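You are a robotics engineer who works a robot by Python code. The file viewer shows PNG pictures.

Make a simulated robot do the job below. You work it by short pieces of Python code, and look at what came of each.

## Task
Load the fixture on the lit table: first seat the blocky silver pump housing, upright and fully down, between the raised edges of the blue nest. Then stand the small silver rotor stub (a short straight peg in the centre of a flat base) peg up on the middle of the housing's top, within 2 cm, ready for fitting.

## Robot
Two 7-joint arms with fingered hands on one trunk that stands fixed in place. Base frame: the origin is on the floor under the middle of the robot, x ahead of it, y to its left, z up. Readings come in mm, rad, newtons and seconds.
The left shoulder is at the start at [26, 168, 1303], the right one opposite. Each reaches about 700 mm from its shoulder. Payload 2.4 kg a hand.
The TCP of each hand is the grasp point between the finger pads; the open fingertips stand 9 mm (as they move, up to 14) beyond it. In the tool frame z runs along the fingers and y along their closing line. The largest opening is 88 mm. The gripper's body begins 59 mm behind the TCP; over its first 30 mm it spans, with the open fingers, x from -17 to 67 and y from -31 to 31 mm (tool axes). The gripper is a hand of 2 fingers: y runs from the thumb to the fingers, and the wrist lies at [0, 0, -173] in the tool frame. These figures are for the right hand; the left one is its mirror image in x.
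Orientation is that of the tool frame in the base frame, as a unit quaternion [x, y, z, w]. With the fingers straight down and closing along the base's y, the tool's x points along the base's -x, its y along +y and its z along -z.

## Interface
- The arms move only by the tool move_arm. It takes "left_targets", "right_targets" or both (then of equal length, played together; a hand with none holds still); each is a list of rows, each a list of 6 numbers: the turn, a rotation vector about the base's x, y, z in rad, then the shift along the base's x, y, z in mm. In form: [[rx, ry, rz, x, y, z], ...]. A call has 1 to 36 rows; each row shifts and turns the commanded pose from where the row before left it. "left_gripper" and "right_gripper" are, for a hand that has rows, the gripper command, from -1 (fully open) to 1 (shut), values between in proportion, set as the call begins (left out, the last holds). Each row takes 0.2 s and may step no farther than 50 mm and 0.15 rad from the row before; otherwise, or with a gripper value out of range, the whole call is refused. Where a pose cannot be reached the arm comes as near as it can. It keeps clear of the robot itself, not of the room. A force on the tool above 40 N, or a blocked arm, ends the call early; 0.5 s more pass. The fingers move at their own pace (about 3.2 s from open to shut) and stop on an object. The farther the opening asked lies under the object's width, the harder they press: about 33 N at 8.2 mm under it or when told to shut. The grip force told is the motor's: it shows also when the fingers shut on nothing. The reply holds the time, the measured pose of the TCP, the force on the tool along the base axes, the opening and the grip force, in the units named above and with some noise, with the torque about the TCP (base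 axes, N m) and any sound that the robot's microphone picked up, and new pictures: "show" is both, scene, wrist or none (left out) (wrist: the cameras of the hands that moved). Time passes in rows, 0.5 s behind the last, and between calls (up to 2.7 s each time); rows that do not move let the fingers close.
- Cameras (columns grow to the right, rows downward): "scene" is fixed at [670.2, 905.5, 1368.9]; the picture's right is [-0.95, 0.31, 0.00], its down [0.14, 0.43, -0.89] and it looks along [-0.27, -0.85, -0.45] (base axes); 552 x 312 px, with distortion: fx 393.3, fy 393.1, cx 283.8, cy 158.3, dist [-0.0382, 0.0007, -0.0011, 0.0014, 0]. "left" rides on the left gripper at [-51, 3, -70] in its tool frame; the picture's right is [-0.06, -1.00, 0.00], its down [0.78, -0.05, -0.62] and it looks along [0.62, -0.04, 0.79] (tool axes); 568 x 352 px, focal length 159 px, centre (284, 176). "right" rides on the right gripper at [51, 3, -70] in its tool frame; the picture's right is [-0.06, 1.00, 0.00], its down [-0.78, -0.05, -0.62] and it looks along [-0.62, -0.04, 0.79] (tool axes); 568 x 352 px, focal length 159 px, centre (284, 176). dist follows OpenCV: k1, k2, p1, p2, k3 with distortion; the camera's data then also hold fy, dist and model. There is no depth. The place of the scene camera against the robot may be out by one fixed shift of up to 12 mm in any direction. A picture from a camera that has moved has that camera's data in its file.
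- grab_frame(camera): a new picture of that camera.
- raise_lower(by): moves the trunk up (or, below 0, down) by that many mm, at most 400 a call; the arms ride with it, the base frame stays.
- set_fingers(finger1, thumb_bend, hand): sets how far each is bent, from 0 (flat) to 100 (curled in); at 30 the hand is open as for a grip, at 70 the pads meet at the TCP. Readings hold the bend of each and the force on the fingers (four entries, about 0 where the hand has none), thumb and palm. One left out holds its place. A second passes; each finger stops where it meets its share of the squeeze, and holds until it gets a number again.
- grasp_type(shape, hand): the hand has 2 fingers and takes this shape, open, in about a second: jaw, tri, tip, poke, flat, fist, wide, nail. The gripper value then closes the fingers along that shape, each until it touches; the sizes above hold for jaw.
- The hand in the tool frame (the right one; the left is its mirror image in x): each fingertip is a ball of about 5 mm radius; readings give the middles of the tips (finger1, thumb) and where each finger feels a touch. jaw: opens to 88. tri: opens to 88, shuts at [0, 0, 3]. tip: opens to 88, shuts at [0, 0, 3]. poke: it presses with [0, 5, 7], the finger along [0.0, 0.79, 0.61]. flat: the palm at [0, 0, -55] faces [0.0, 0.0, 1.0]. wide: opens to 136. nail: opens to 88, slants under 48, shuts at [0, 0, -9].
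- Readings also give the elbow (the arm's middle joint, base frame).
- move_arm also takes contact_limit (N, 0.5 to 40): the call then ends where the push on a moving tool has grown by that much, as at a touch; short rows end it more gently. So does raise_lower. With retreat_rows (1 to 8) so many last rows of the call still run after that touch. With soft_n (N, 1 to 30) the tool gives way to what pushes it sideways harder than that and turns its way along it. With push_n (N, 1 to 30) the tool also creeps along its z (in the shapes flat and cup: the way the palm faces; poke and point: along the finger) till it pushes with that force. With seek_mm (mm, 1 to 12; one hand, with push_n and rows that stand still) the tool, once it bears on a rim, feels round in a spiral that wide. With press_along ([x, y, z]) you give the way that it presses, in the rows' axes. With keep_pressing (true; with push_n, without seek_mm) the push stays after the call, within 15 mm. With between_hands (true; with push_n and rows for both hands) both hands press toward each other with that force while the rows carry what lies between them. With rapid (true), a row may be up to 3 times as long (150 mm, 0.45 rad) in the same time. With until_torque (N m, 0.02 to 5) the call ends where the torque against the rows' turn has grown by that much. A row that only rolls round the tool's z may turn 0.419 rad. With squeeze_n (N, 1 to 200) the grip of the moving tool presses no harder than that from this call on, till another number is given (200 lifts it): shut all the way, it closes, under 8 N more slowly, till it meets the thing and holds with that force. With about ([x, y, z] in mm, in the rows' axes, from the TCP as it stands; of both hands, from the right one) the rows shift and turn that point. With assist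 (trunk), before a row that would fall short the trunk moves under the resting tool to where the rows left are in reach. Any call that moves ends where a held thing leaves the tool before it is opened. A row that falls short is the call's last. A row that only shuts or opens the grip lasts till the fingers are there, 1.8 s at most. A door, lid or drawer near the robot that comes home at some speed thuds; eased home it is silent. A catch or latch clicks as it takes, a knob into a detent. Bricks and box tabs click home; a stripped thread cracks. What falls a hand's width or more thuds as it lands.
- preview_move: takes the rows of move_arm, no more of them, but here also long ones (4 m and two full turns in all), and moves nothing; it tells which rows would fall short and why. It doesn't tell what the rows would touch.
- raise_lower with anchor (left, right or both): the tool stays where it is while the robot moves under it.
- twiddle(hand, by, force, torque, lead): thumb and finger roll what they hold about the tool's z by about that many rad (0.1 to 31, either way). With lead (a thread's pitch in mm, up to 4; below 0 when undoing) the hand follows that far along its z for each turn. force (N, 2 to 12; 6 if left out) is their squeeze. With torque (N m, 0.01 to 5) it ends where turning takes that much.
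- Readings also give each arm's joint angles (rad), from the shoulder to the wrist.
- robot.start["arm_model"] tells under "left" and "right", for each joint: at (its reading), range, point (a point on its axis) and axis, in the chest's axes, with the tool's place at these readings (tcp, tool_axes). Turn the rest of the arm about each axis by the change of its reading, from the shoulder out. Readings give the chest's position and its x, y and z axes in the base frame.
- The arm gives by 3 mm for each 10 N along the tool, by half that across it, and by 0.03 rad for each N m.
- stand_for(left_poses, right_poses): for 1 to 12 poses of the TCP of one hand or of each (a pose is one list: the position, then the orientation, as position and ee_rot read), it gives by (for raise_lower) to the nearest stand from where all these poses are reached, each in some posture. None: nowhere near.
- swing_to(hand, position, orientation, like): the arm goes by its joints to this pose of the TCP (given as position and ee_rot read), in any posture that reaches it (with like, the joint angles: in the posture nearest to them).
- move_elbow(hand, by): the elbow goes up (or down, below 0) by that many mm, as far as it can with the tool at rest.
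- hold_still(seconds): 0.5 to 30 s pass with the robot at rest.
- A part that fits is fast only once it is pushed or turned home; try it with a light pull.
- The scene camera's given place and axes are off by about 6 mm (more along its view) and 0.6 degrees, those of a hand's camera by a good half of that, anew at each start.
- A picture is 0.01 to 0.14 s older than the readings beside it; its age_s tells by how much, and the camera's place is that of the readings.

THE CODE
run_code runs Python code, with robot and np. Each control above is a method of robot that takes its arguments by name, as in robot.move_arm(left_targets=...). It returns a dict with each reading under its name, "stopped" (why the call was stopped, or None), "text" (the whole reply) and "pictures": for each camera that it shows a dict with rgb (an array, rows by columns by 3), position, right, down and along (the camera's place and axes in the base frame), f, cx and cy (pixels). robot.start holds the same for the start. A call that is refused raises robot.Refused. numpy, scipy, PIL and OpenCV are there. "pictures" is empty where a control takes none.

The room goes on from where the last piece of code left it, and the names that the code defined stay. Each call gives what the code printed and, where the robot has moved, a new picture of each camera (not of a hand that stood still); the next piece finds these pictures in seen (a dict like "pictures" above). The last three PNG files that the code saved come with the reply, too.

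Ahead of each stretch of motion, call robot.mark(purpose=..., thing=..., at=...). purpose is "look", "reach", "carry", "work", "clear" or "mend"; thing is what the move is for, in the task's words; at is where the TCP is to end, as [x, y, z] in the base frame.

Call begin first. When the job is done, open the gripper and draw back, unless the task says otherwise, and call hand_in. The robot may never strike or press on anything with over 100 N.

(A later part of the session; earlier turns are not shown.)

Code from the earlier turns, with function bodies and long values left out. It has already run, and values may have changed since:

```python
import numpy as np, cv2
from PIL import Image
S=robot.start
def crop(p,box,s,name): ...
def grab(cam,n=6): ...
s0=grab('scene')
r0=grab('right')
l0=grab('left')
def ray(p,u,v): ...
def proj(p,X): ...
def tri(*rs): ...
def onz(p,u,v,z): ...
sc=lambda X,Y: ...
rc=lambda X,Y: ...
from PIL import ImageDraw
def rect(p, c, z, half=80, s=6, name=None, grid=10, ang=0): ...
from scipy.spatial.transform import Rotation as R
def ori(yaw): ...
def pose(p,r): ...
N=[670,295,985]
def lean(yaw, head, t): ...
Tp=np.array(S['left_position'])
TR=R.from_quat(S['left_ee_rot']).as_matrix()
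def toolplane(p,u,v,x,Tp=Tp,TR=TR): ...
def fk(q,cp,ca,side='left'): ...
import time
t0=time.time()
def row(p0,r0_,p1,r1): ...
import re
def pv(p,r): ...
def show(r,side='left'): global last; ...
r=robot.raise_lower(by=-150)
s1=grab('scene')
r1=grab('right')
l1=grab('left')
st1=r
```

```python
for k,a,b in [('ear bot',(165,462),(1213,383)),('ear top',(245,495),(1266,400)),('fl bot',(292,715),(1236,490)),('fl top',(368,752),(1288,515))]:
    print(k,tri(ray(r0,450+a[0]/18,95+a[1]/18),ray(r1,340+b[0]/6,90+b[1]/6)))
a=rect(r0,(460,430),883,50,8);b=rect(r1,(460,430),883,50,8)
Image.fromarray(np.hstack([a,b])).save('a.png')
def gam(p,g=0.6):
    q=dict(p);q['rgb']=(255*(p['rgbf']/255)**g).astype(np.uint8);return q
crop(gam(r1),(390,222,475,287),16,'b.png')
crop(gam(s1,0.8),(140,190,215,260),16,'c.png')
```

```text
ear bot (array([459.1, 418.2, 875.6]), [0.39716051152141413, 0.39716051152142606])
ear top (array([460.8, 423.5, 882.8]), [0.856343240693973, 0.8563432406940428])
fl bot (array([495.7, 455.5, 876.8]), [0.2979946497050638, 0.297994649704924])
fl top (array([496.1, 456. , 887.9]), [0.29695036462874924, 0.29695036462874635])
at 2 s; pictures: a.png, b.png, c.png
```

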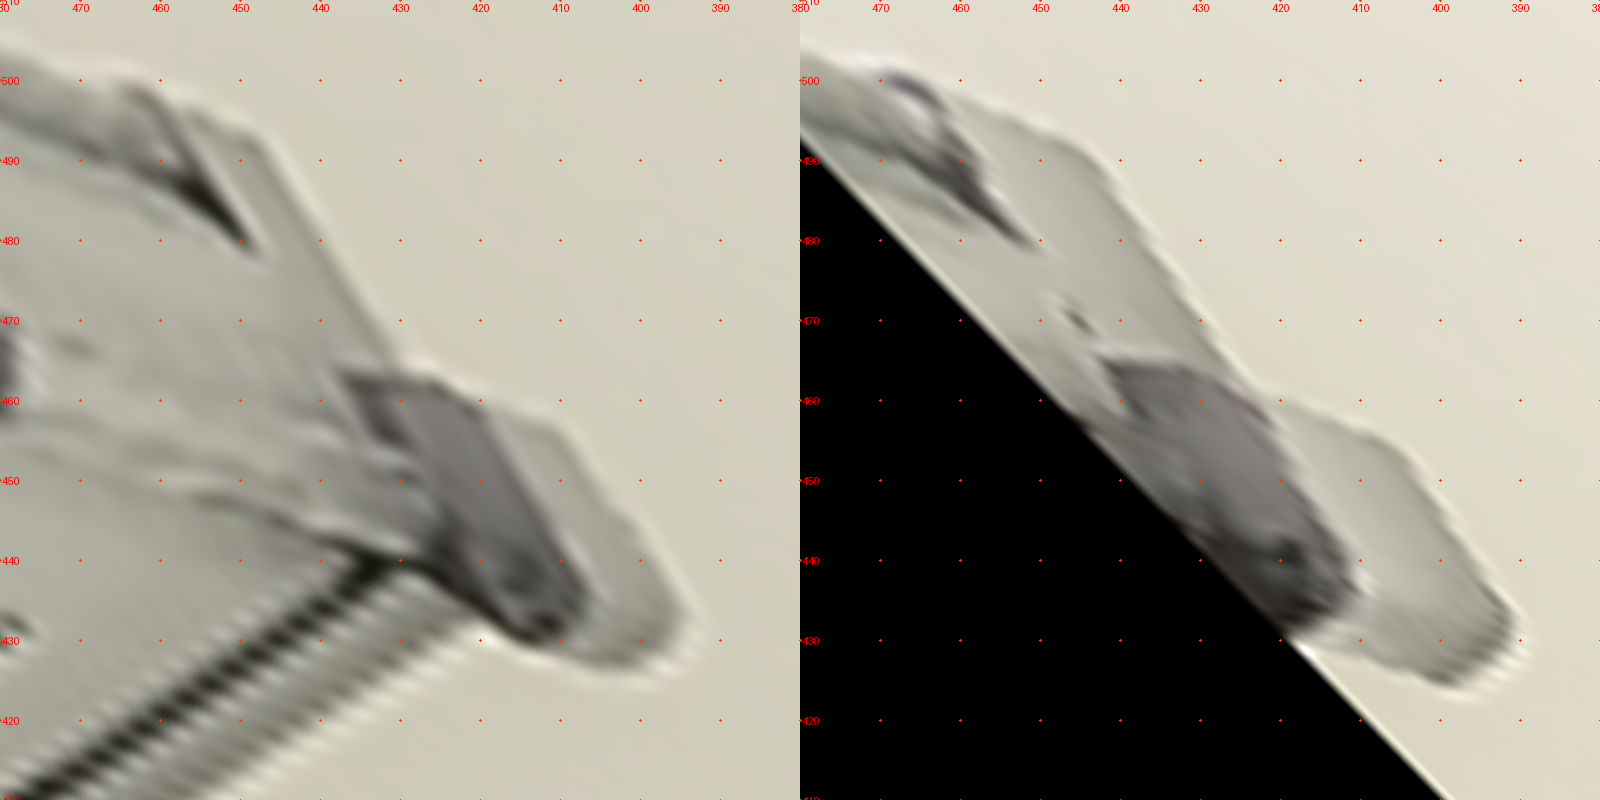

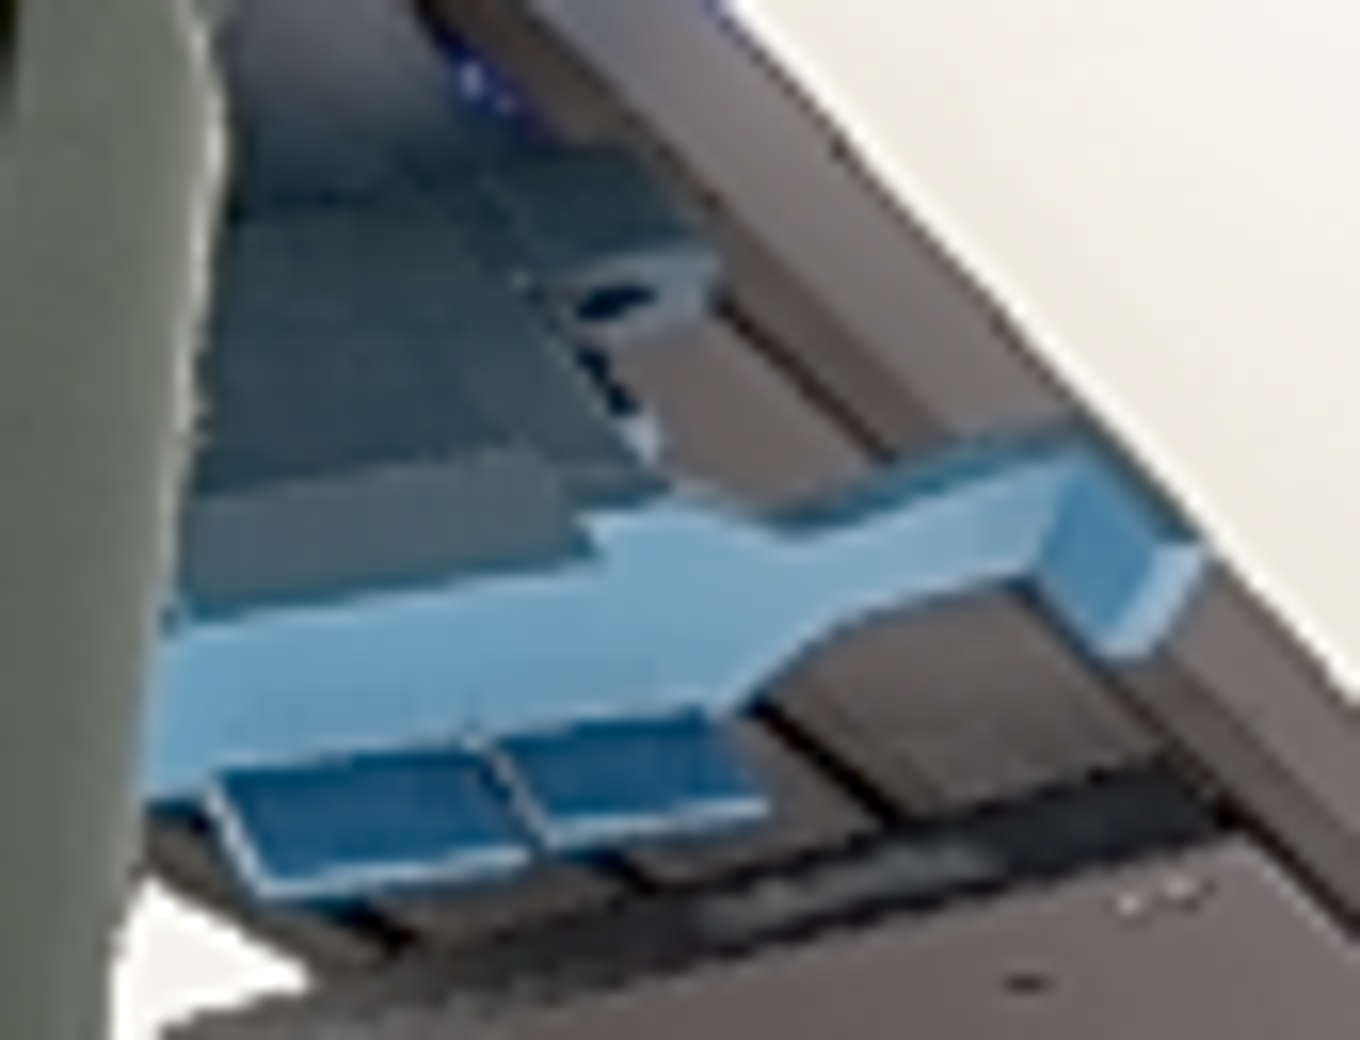

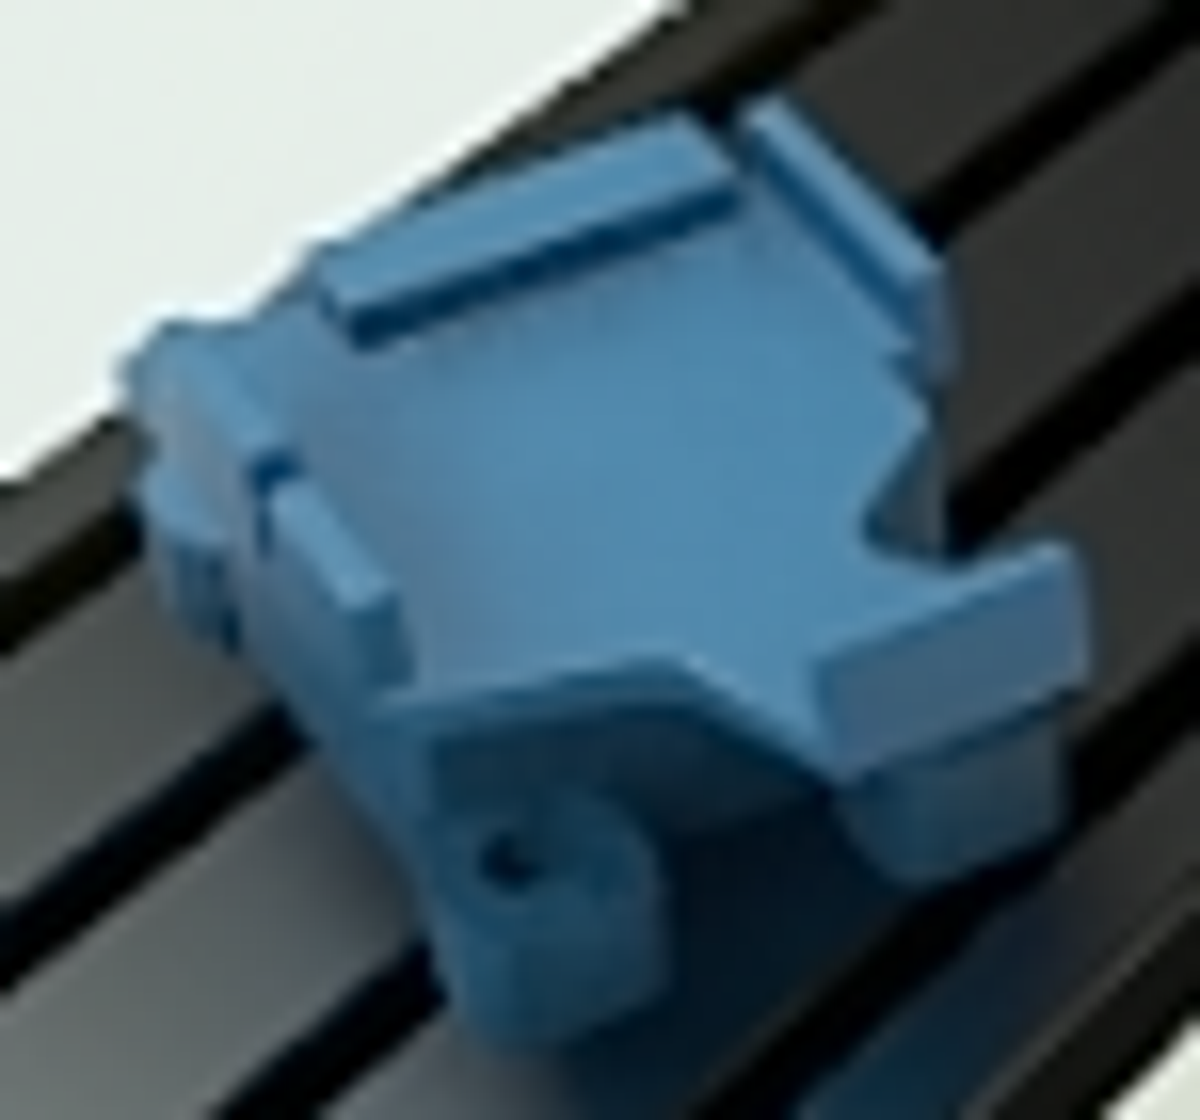

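```python
from scipy.spatial.transform import Slerp
def cur(side='left'): return np.array(last[side+'_position'],float),R.from_quat(last[side+'_ee_rot'])
def ease(n,a=0.3):
    t=(np.arange(n)+.5)/n
    v=np.minimum(1,np.minimum(t,1-t)/a+0.15) if n>2 else np.ones(n)
    return np.r_[0,np.cumsum(v)/v.sum()]
def rows_from(ps,rs):
    return [list(map(float,row(ps[i],rs[i],ps[i+1],rs[i+1]))) for i in range(len(ps)-1)]
def path(p1,r1_,n=None,ctrl=None,v=25,w=0.1,start=None,side='left'):
    p0,r0_=start or cur(side);p1=np.array(p1,float)
    if n is None: n=int(max(2,np.ceil(max(np.linalg.norm(p1-p0)/v,(r1_*r0_.inv()).magnitude()/w))))
    s=ease(n);sl=Slerp([0,1],R.concatenate([r0_,r1_]))
    cp=[p0]+[np.array(c,float) for c in (ctrl or [])]+[p1]
    def bez(t):
        q=cp
        while len(q)>1: q=[(1-t)*a+t*b for a,b in zip(q,q[1:])]
        return q[0]
    return rows_from([bez(t) for t in s],[sl(min(1,t)) for t in s])
rows=path([385,420,1065],ori(-78))
rows2=path([440,463,1000],ori(-148.5),start=(np.array([385,420,1065.]),ori(-78)))
print(len(rows),robot.preview_move(left_targets=rows+rows2)['text'])
r=robot.move_arm(left_targets=rows);show(r)
s2=grab('scene');l2=grab('left');st2=r
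uv=proj(l2,[440,463,910])[0];print(uv)
crop(l2,(int(uv[0])-60,int(uv[1])-55,int(uv[0])+60,int(uv[1])+55),9,'a.png')
```

```text
14 every row is in reach
left fingertips at the last pose, as now bent (base frame): [[465.0, 419.0, 997.0], [413.0, 504.0, 996.0]]
stop None t 6.2
  position [384.4, 418.1, 1064.5]
  ee_rot [0.627, 0.779, -0.003, 0.001]
  wrist_force [0.4, 0.5, 0.5]
  ft_torque [0.0, -0.02, -0.03]
  finger_gap 88.1
  grip_force 0.0
  joint angles [1.377, 1.229, -0.873, 1.41, 1.401, -1.993, 0.326]
  elbow [150.3, 414.2, 1141.0]
  finger forces [0.1, 0.0, 0.1, 0.1, 0.0, 0.1]
  fingertips [[-0.5, 48.9, 3.7], [-0.1, -49.4, 2.6]]
  chest [22.2, 1.7, 1152.5]
  left joints allow a turn about the tool's z of [3.316, -2.618]
[236.5 121.7]
at 6 s; pictures: scene, left, a.png
```

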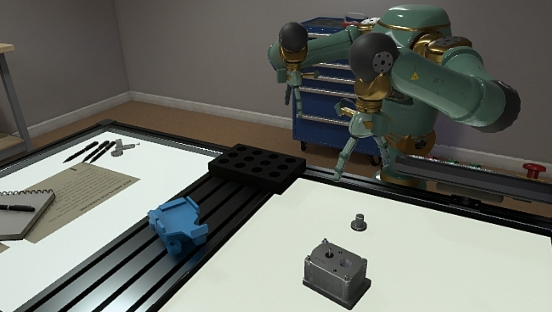

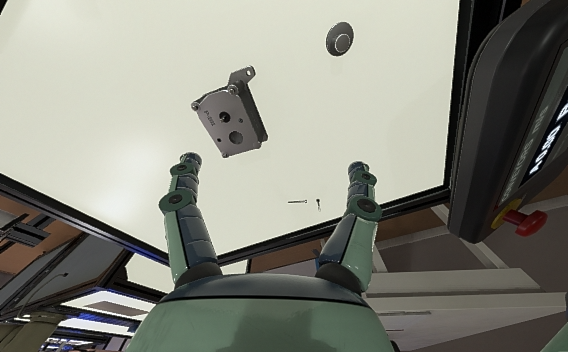

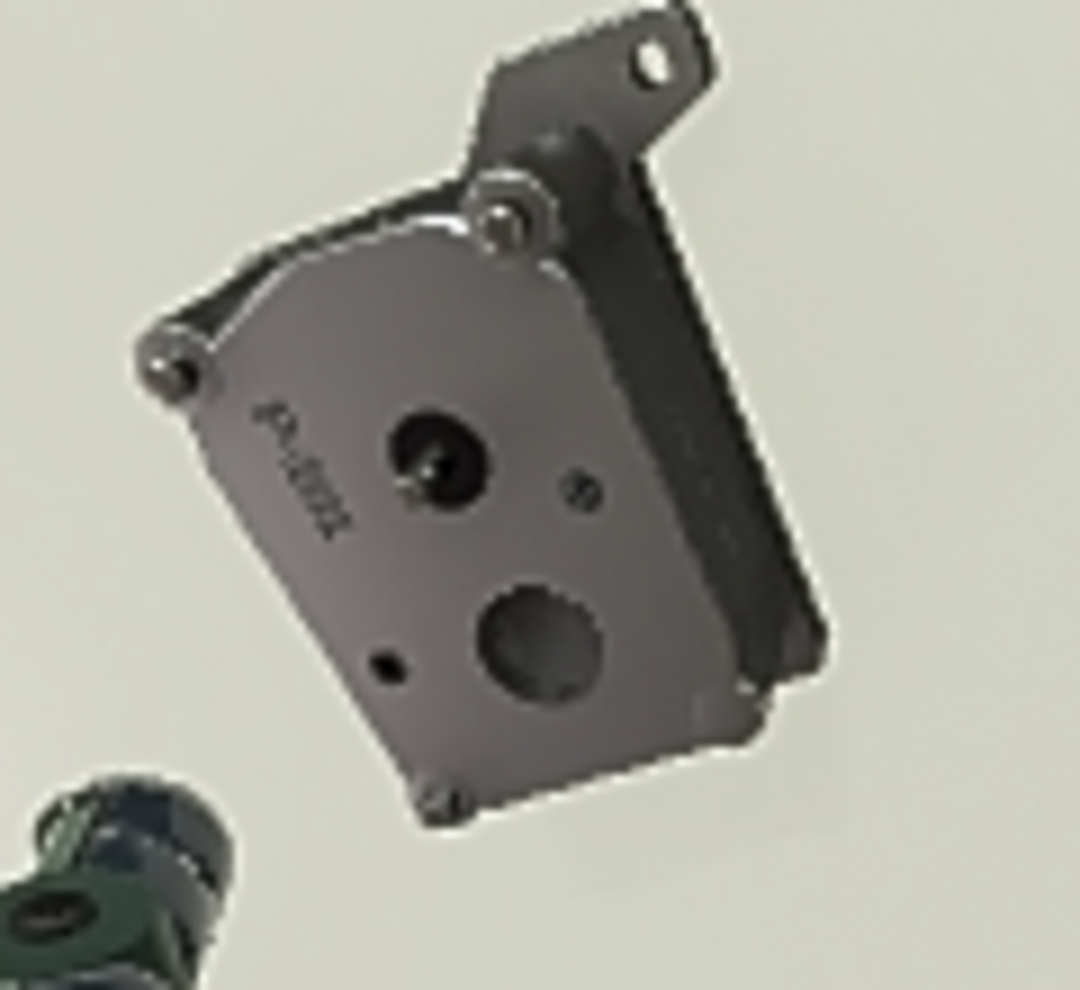

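```python
r=robot.move_arm(left_targets=path([440,463,995],ori(-148.5)));show(r)
s3=grab('scene');l3=grab('left');st3=r;r3=grab('right')
def cropat(p,X,hw,hh,s,name):
    uv=proj(p,X)[0];b=(int(uv[0])-hw,int(uv[1])-hh,int(uv[0])+hw,int(uv[1])+hh);print(name,b,s);crop(p,b,s,name)
cropat(l3,[440,463,920],80,65,8,'a.png')
cropat(gam(l3,0.7),[670,295,940],60,50,11,'b.png')
```

```text
stop None t 9.1
  position [439.4, 464.9, 995.3]
  ee_rot [0.964, 0.267, 0.001, 0.002]
  wrist_force [0.6, 0.7, 0.1]
  ft_torque [-0.04, 0.02, 0.02]
  finger_gap 88.1
  grip_force 0.1
  joint angles [1.401, 1.014, -0.983, 0.876, 1.223, -1.77, -1.241]
  elbow [198.9, 383.8, 1128.0]
  finger forces [0.0, 0.0, 0.1, 0.0, 0.1, 0.0]
  fingertips [[-0.5, 48.9, 3.7], [-0.1, -49.4, 2.6]]
  chest [22.6, 1.7, 1152.5]
  left joints allow a turn about the tool's z of [1.745, -4.363]
a.png (203, 56, 363, 186) 8
b.png (-4, 156, 116, 256) 11
at 9 s; pictures: scene, left, a.png, b.png
```

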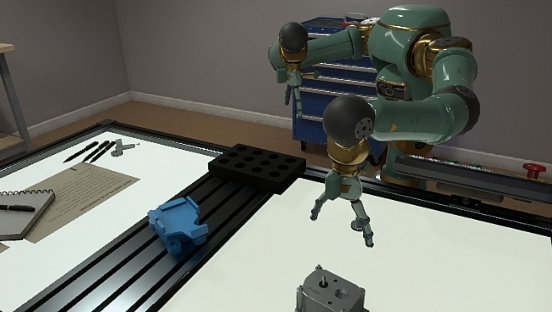

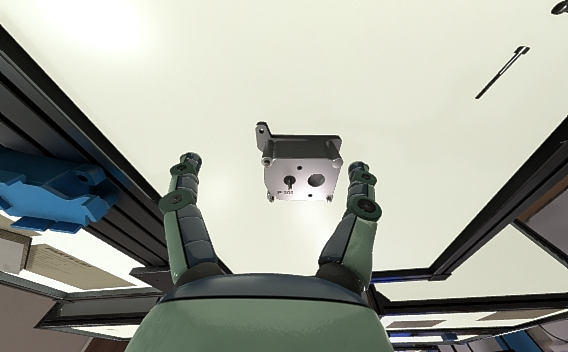

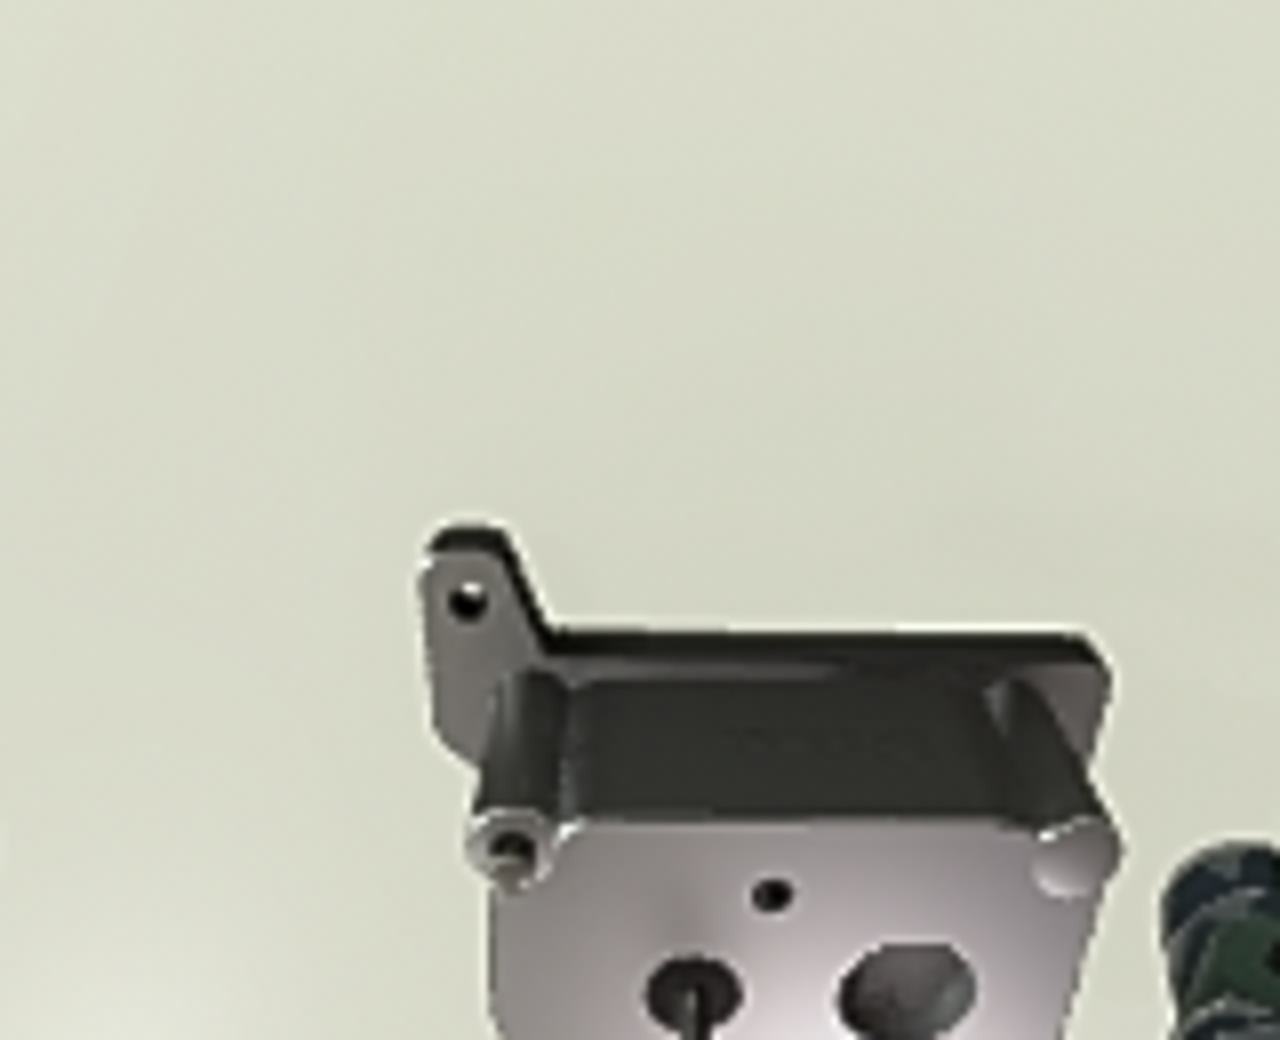

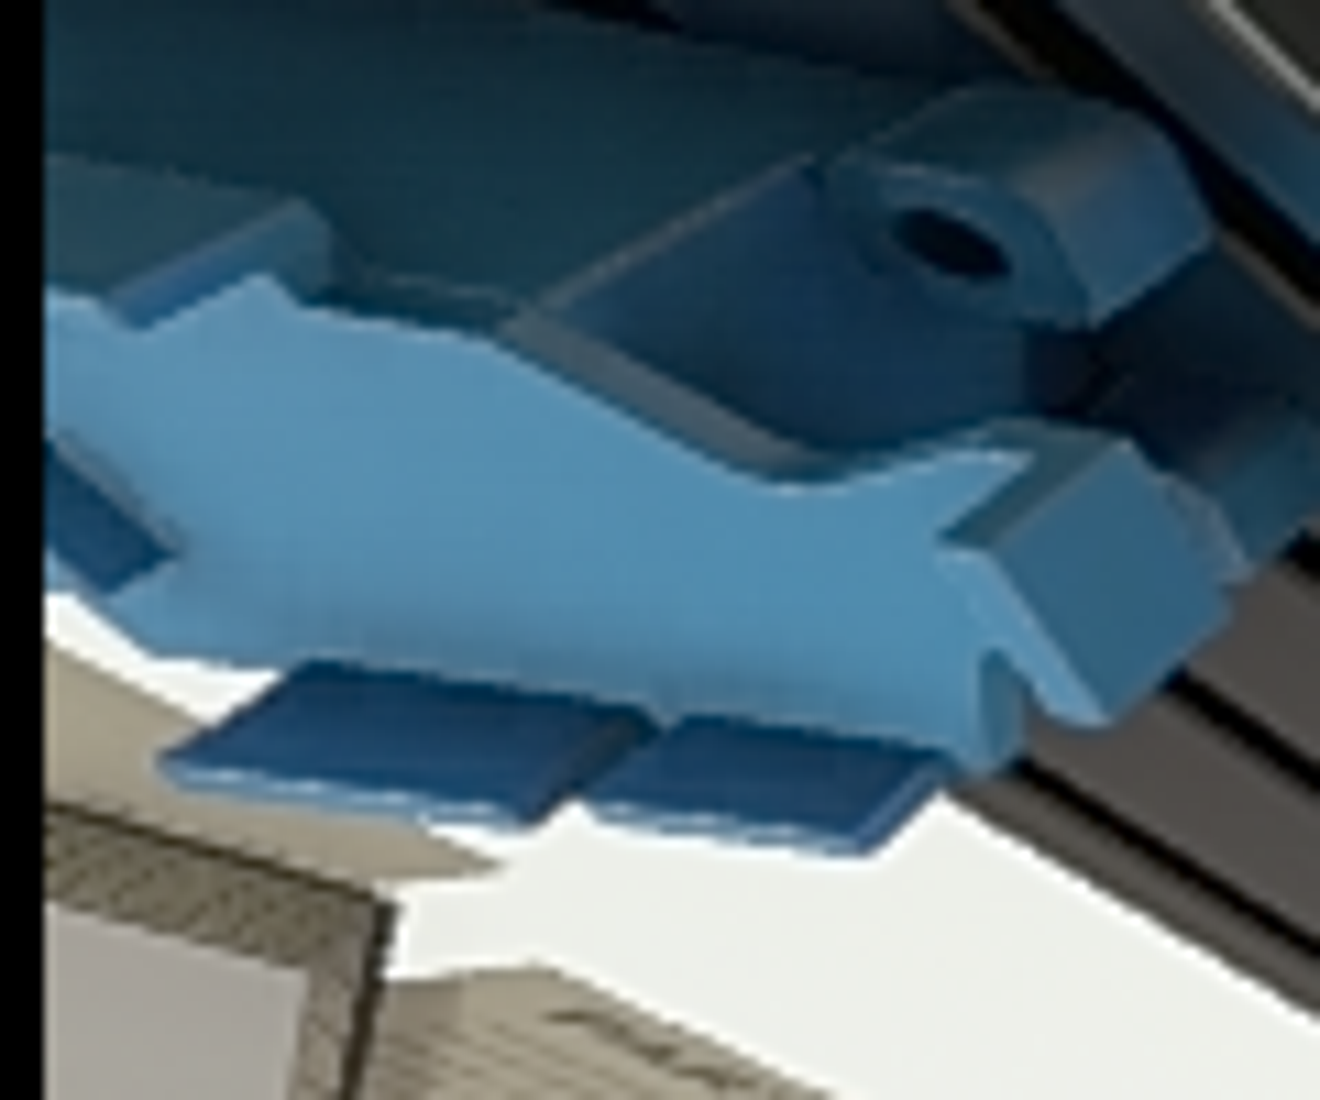

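```python
print(st3['text'])
a=Image.fromarray(s2['rgb']).crop((280,200,400,312)).resize((840,784),Image.BICUBIC);b=Image.fromarray(s3['rgb']).crop((280,200,400,312)).resize((840,784),Image.BICUBIC)
Image.fromarray(np.hstack([a,b])).save('a.png')
crop(l3,(250,115,350,210),12,'b.png')
crop(l2,(185,60,275,165),11,'c.png')
```

```text
clock: 9.1
left_position: [439.4, 464.9, 995.3]
left_ee_rot: [0.964, 0.267, 0.001, 0.002]
left_wrist_force: [0.6, 0.7, 0.1]
left_ft_torque: [-0.04, 0.02, 0.02]
left_finger_gap: 88.1
left_grip_force: 0.1
left_shape: jaw
left_bend: [30.0, 30.0]
left_finger forces: [0.0, 0.0, 0.1, 0.0, 0.1, 0.0]
left_fingertips: [[-0.5, 48.9, 3.7], [-0.1, -49.4, 2.6]]
left_joint angles: [1.401, 1.014, -0.983, 0.876, 1.223, -1.77, -1.241]
left_elbow: [198.9, 383.8, 1128.0]
right_position: [358.4, 15.1, 1026.6]
right_ee_rot: [0.0, 1.0, -0.002, -0.001]
right_wrist_force: [0.8, 0.2, -0.4]
right_ft_torque: [-0.01, 0.0, 0.01]
right_finger_gap: 88.0
right_grip_force: 0.0
right_shape: jaw
right_bend: [30.0, 30.0]
right_finger forces: [0.1, 0.0, 0.0, 0.0, 0.1, 0.0]
right_fingertips: [[0.1, 49.4, 4.2], [0.5, -49.7, 2.8]]
right_joint angles: [1.391, 0.244, -1.103, 1.798, 1.403, -2.014, -0.113]
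right_elbow: [303.5, -206.2, 1097.1]
left joints allow a turn about the tool's z of: [1.745, -4.363]
trunk travel left (down, up): [-382.0, 468.0]
chest position: [22.6, 1.7, 1152.5]
chest axes: [[0.9972, -0.0001, -0.0748], [0.0, 1.0, -0.0016], [0.0748, 0.0016, 0.9972]]
at 9 s; pictures: a.png, b.png, c.png
```

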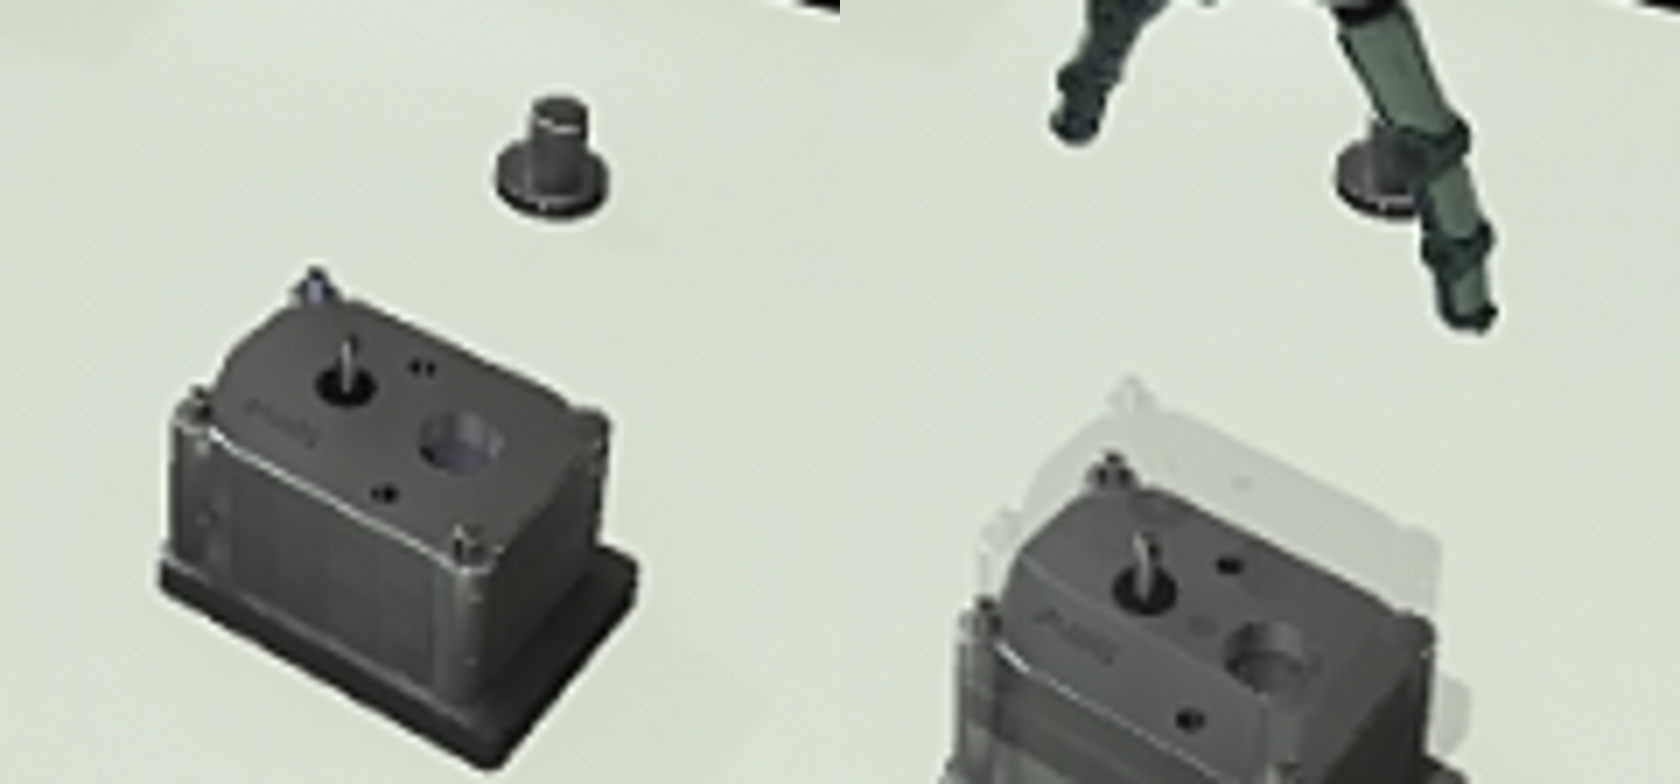

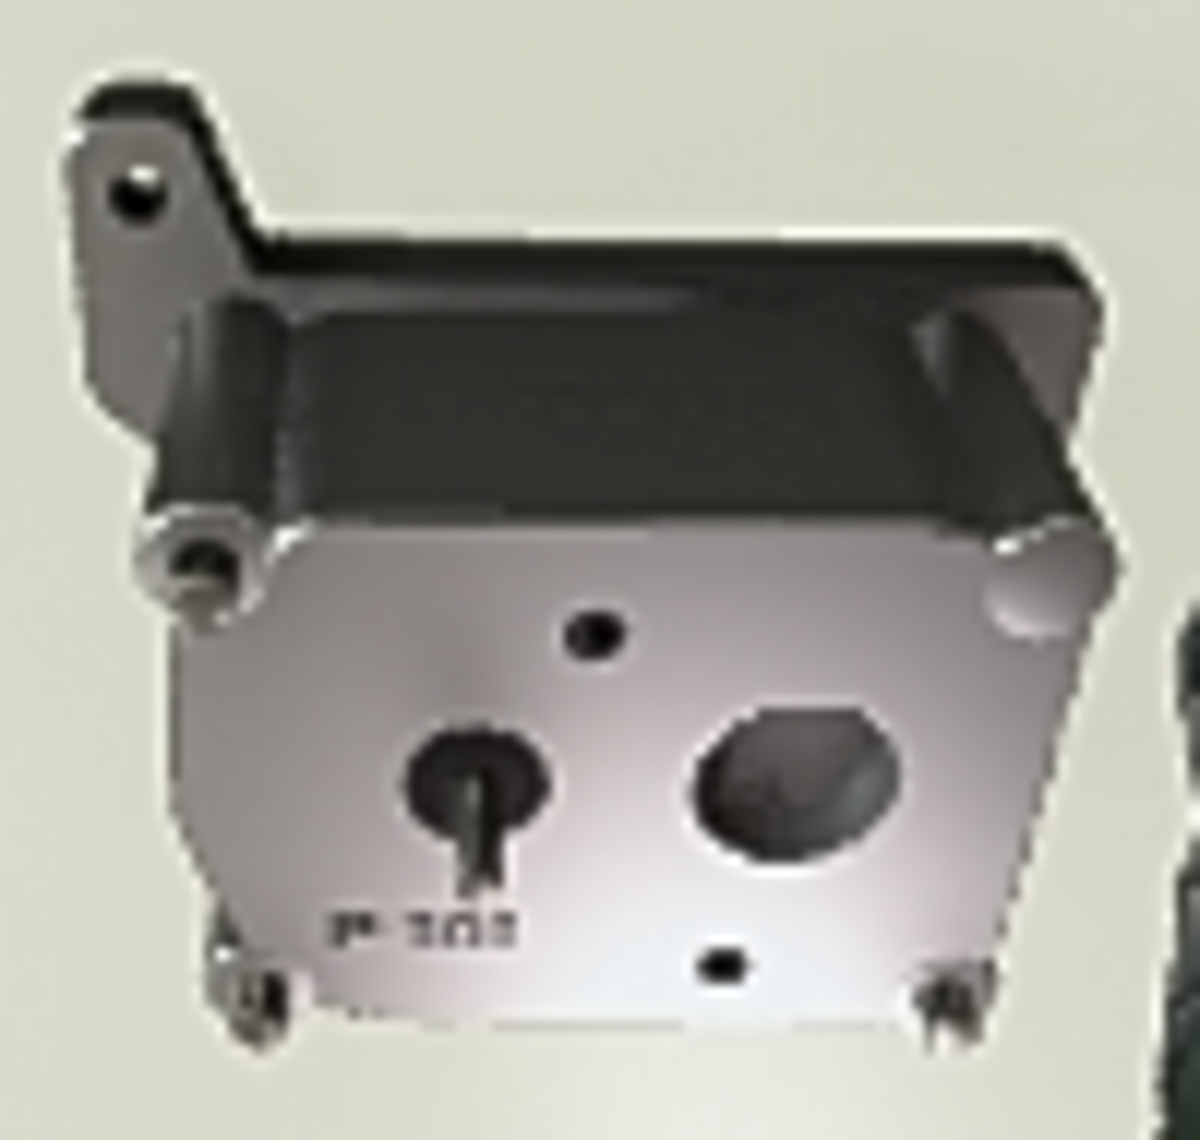

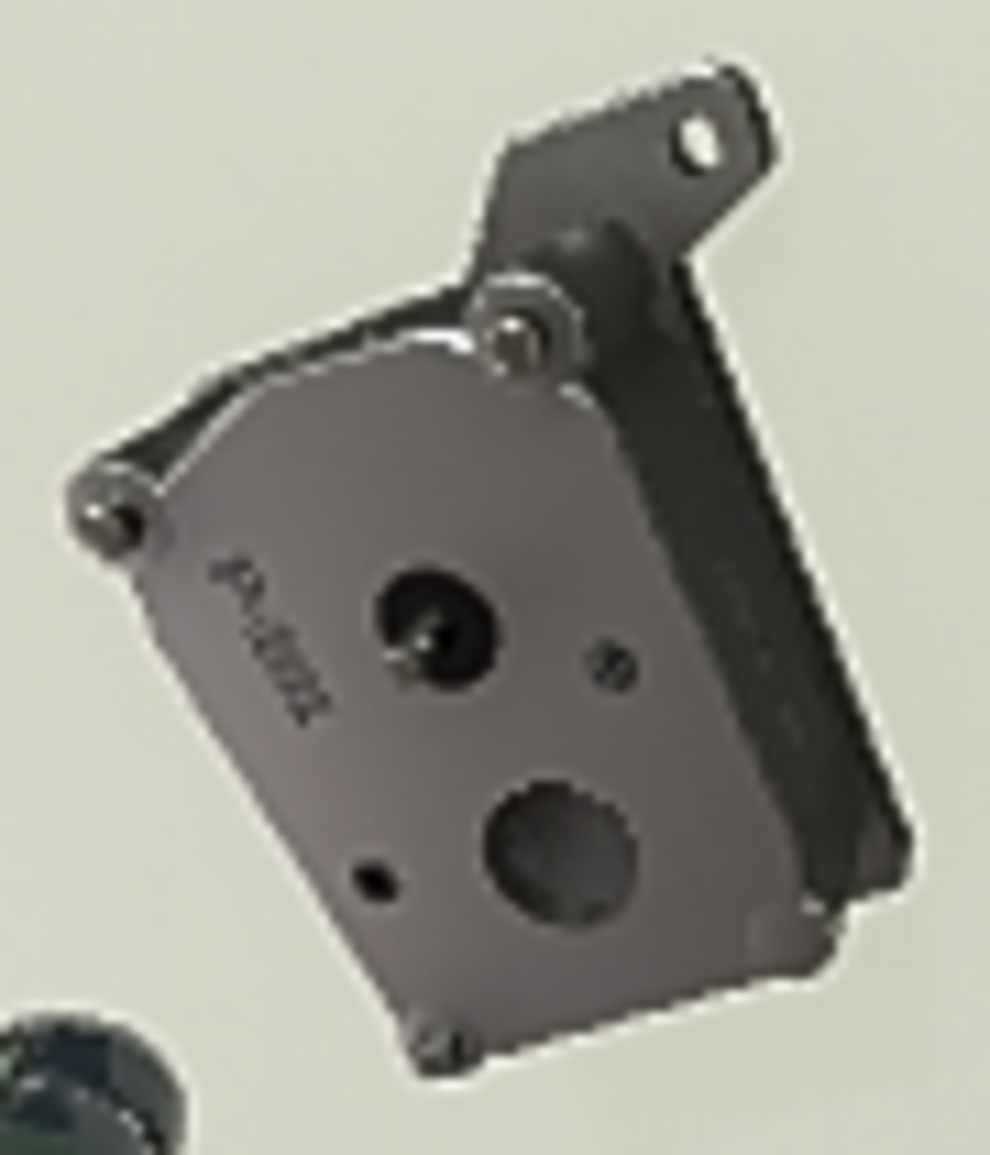

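```python
s4=grab('scene',8);l4=grab('left',8);r4=grab('right',8)
s4b=grab('scene',4);print(np.abs(s4['rgbf']-s4b['rgbf'])[250:,280:380].max(),np.abs(l4['rgbf']-l3['rgbf'])[110:210,250:350].max())
def sheet(items,name,hw=12,s=14,cols=4):
    W=2*hw*s;rowsn=(len(items)+cols-1)//cols
    out=Image.new('RGB',(W*cols,W*rowsn))
    for i,(lab,p,(u,v)) in enumerate(items):
        M=np.array([[1/s,0,u-hw-0.5+0.5/s],[0,1/s,v-hw-0.5+0.5/s]])
        im=cv2.warpAffine(p['rgbf'].astype(np.float32),M,(W,W),flags=cv2.INTER_CUBIC|cv2.WARP_INVERSE_MAP)
        lo,hi=im.min(),im.max();im=Image.fromarray((255*((im-lo)/(hi-lo+1e-6))**0.8).astype(np.uint8));d=ImageDraw.Draw(im)
        c=W//2;d.line((c-5,c,c+5,c),fill='red');d.line((c,c-5,c,c+5),fill='red');d.rectangle((0,0,W-1,W-1),outline='yellow')
        d.text((4,4),f'{lab} {u:.1f},{v:.1f}',fill=(255,0,255))
        out.paste(im,(i%cols*W,i//cols*W))
    out.save(name)
def tips(st,side='left'):
    return np.array(st[side+'_position'])+R.from_quat(st[side+'_ee_rot']).apply(st[side+'_fingertips'])
it=[]
for nm,p,st in [('s1',s1,st1),('s2',s2,st2),('s4',s4,st3)]:
    for t in tips(st): it.append((nm,p,proj(p,t)[0]))
for nm,p,st in [('s1R',s1,st1),('s0R',s0,S)]:
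    for t in tips(st,'right'): it.append((nm,p,proj(p,t)[0]))
for t in tips(S): it.append(('s0',s0,proj(s0,t)[0]))
sheet(it,'a.png')
it=[('l0',l0,(284,50)),('l1',l1,(284,50)),('l2',l2,(340,39)),('r0',r0,(467,55)),('s0',s0,(359,222)),('l4',l4,(191,162)),('l4',l4,(358,170)),('r0',r0,(200,172)),('r1',r1,(375,164))]
sheet(it,'b.png',hw=20,s=10,cols=3)
crop(gam(l4,.8),(0,0,568,352),3,'c.png')
```

```text
2.125 4.916666666666657
at 9 s; pictures: a.png, b.png, c.png
```

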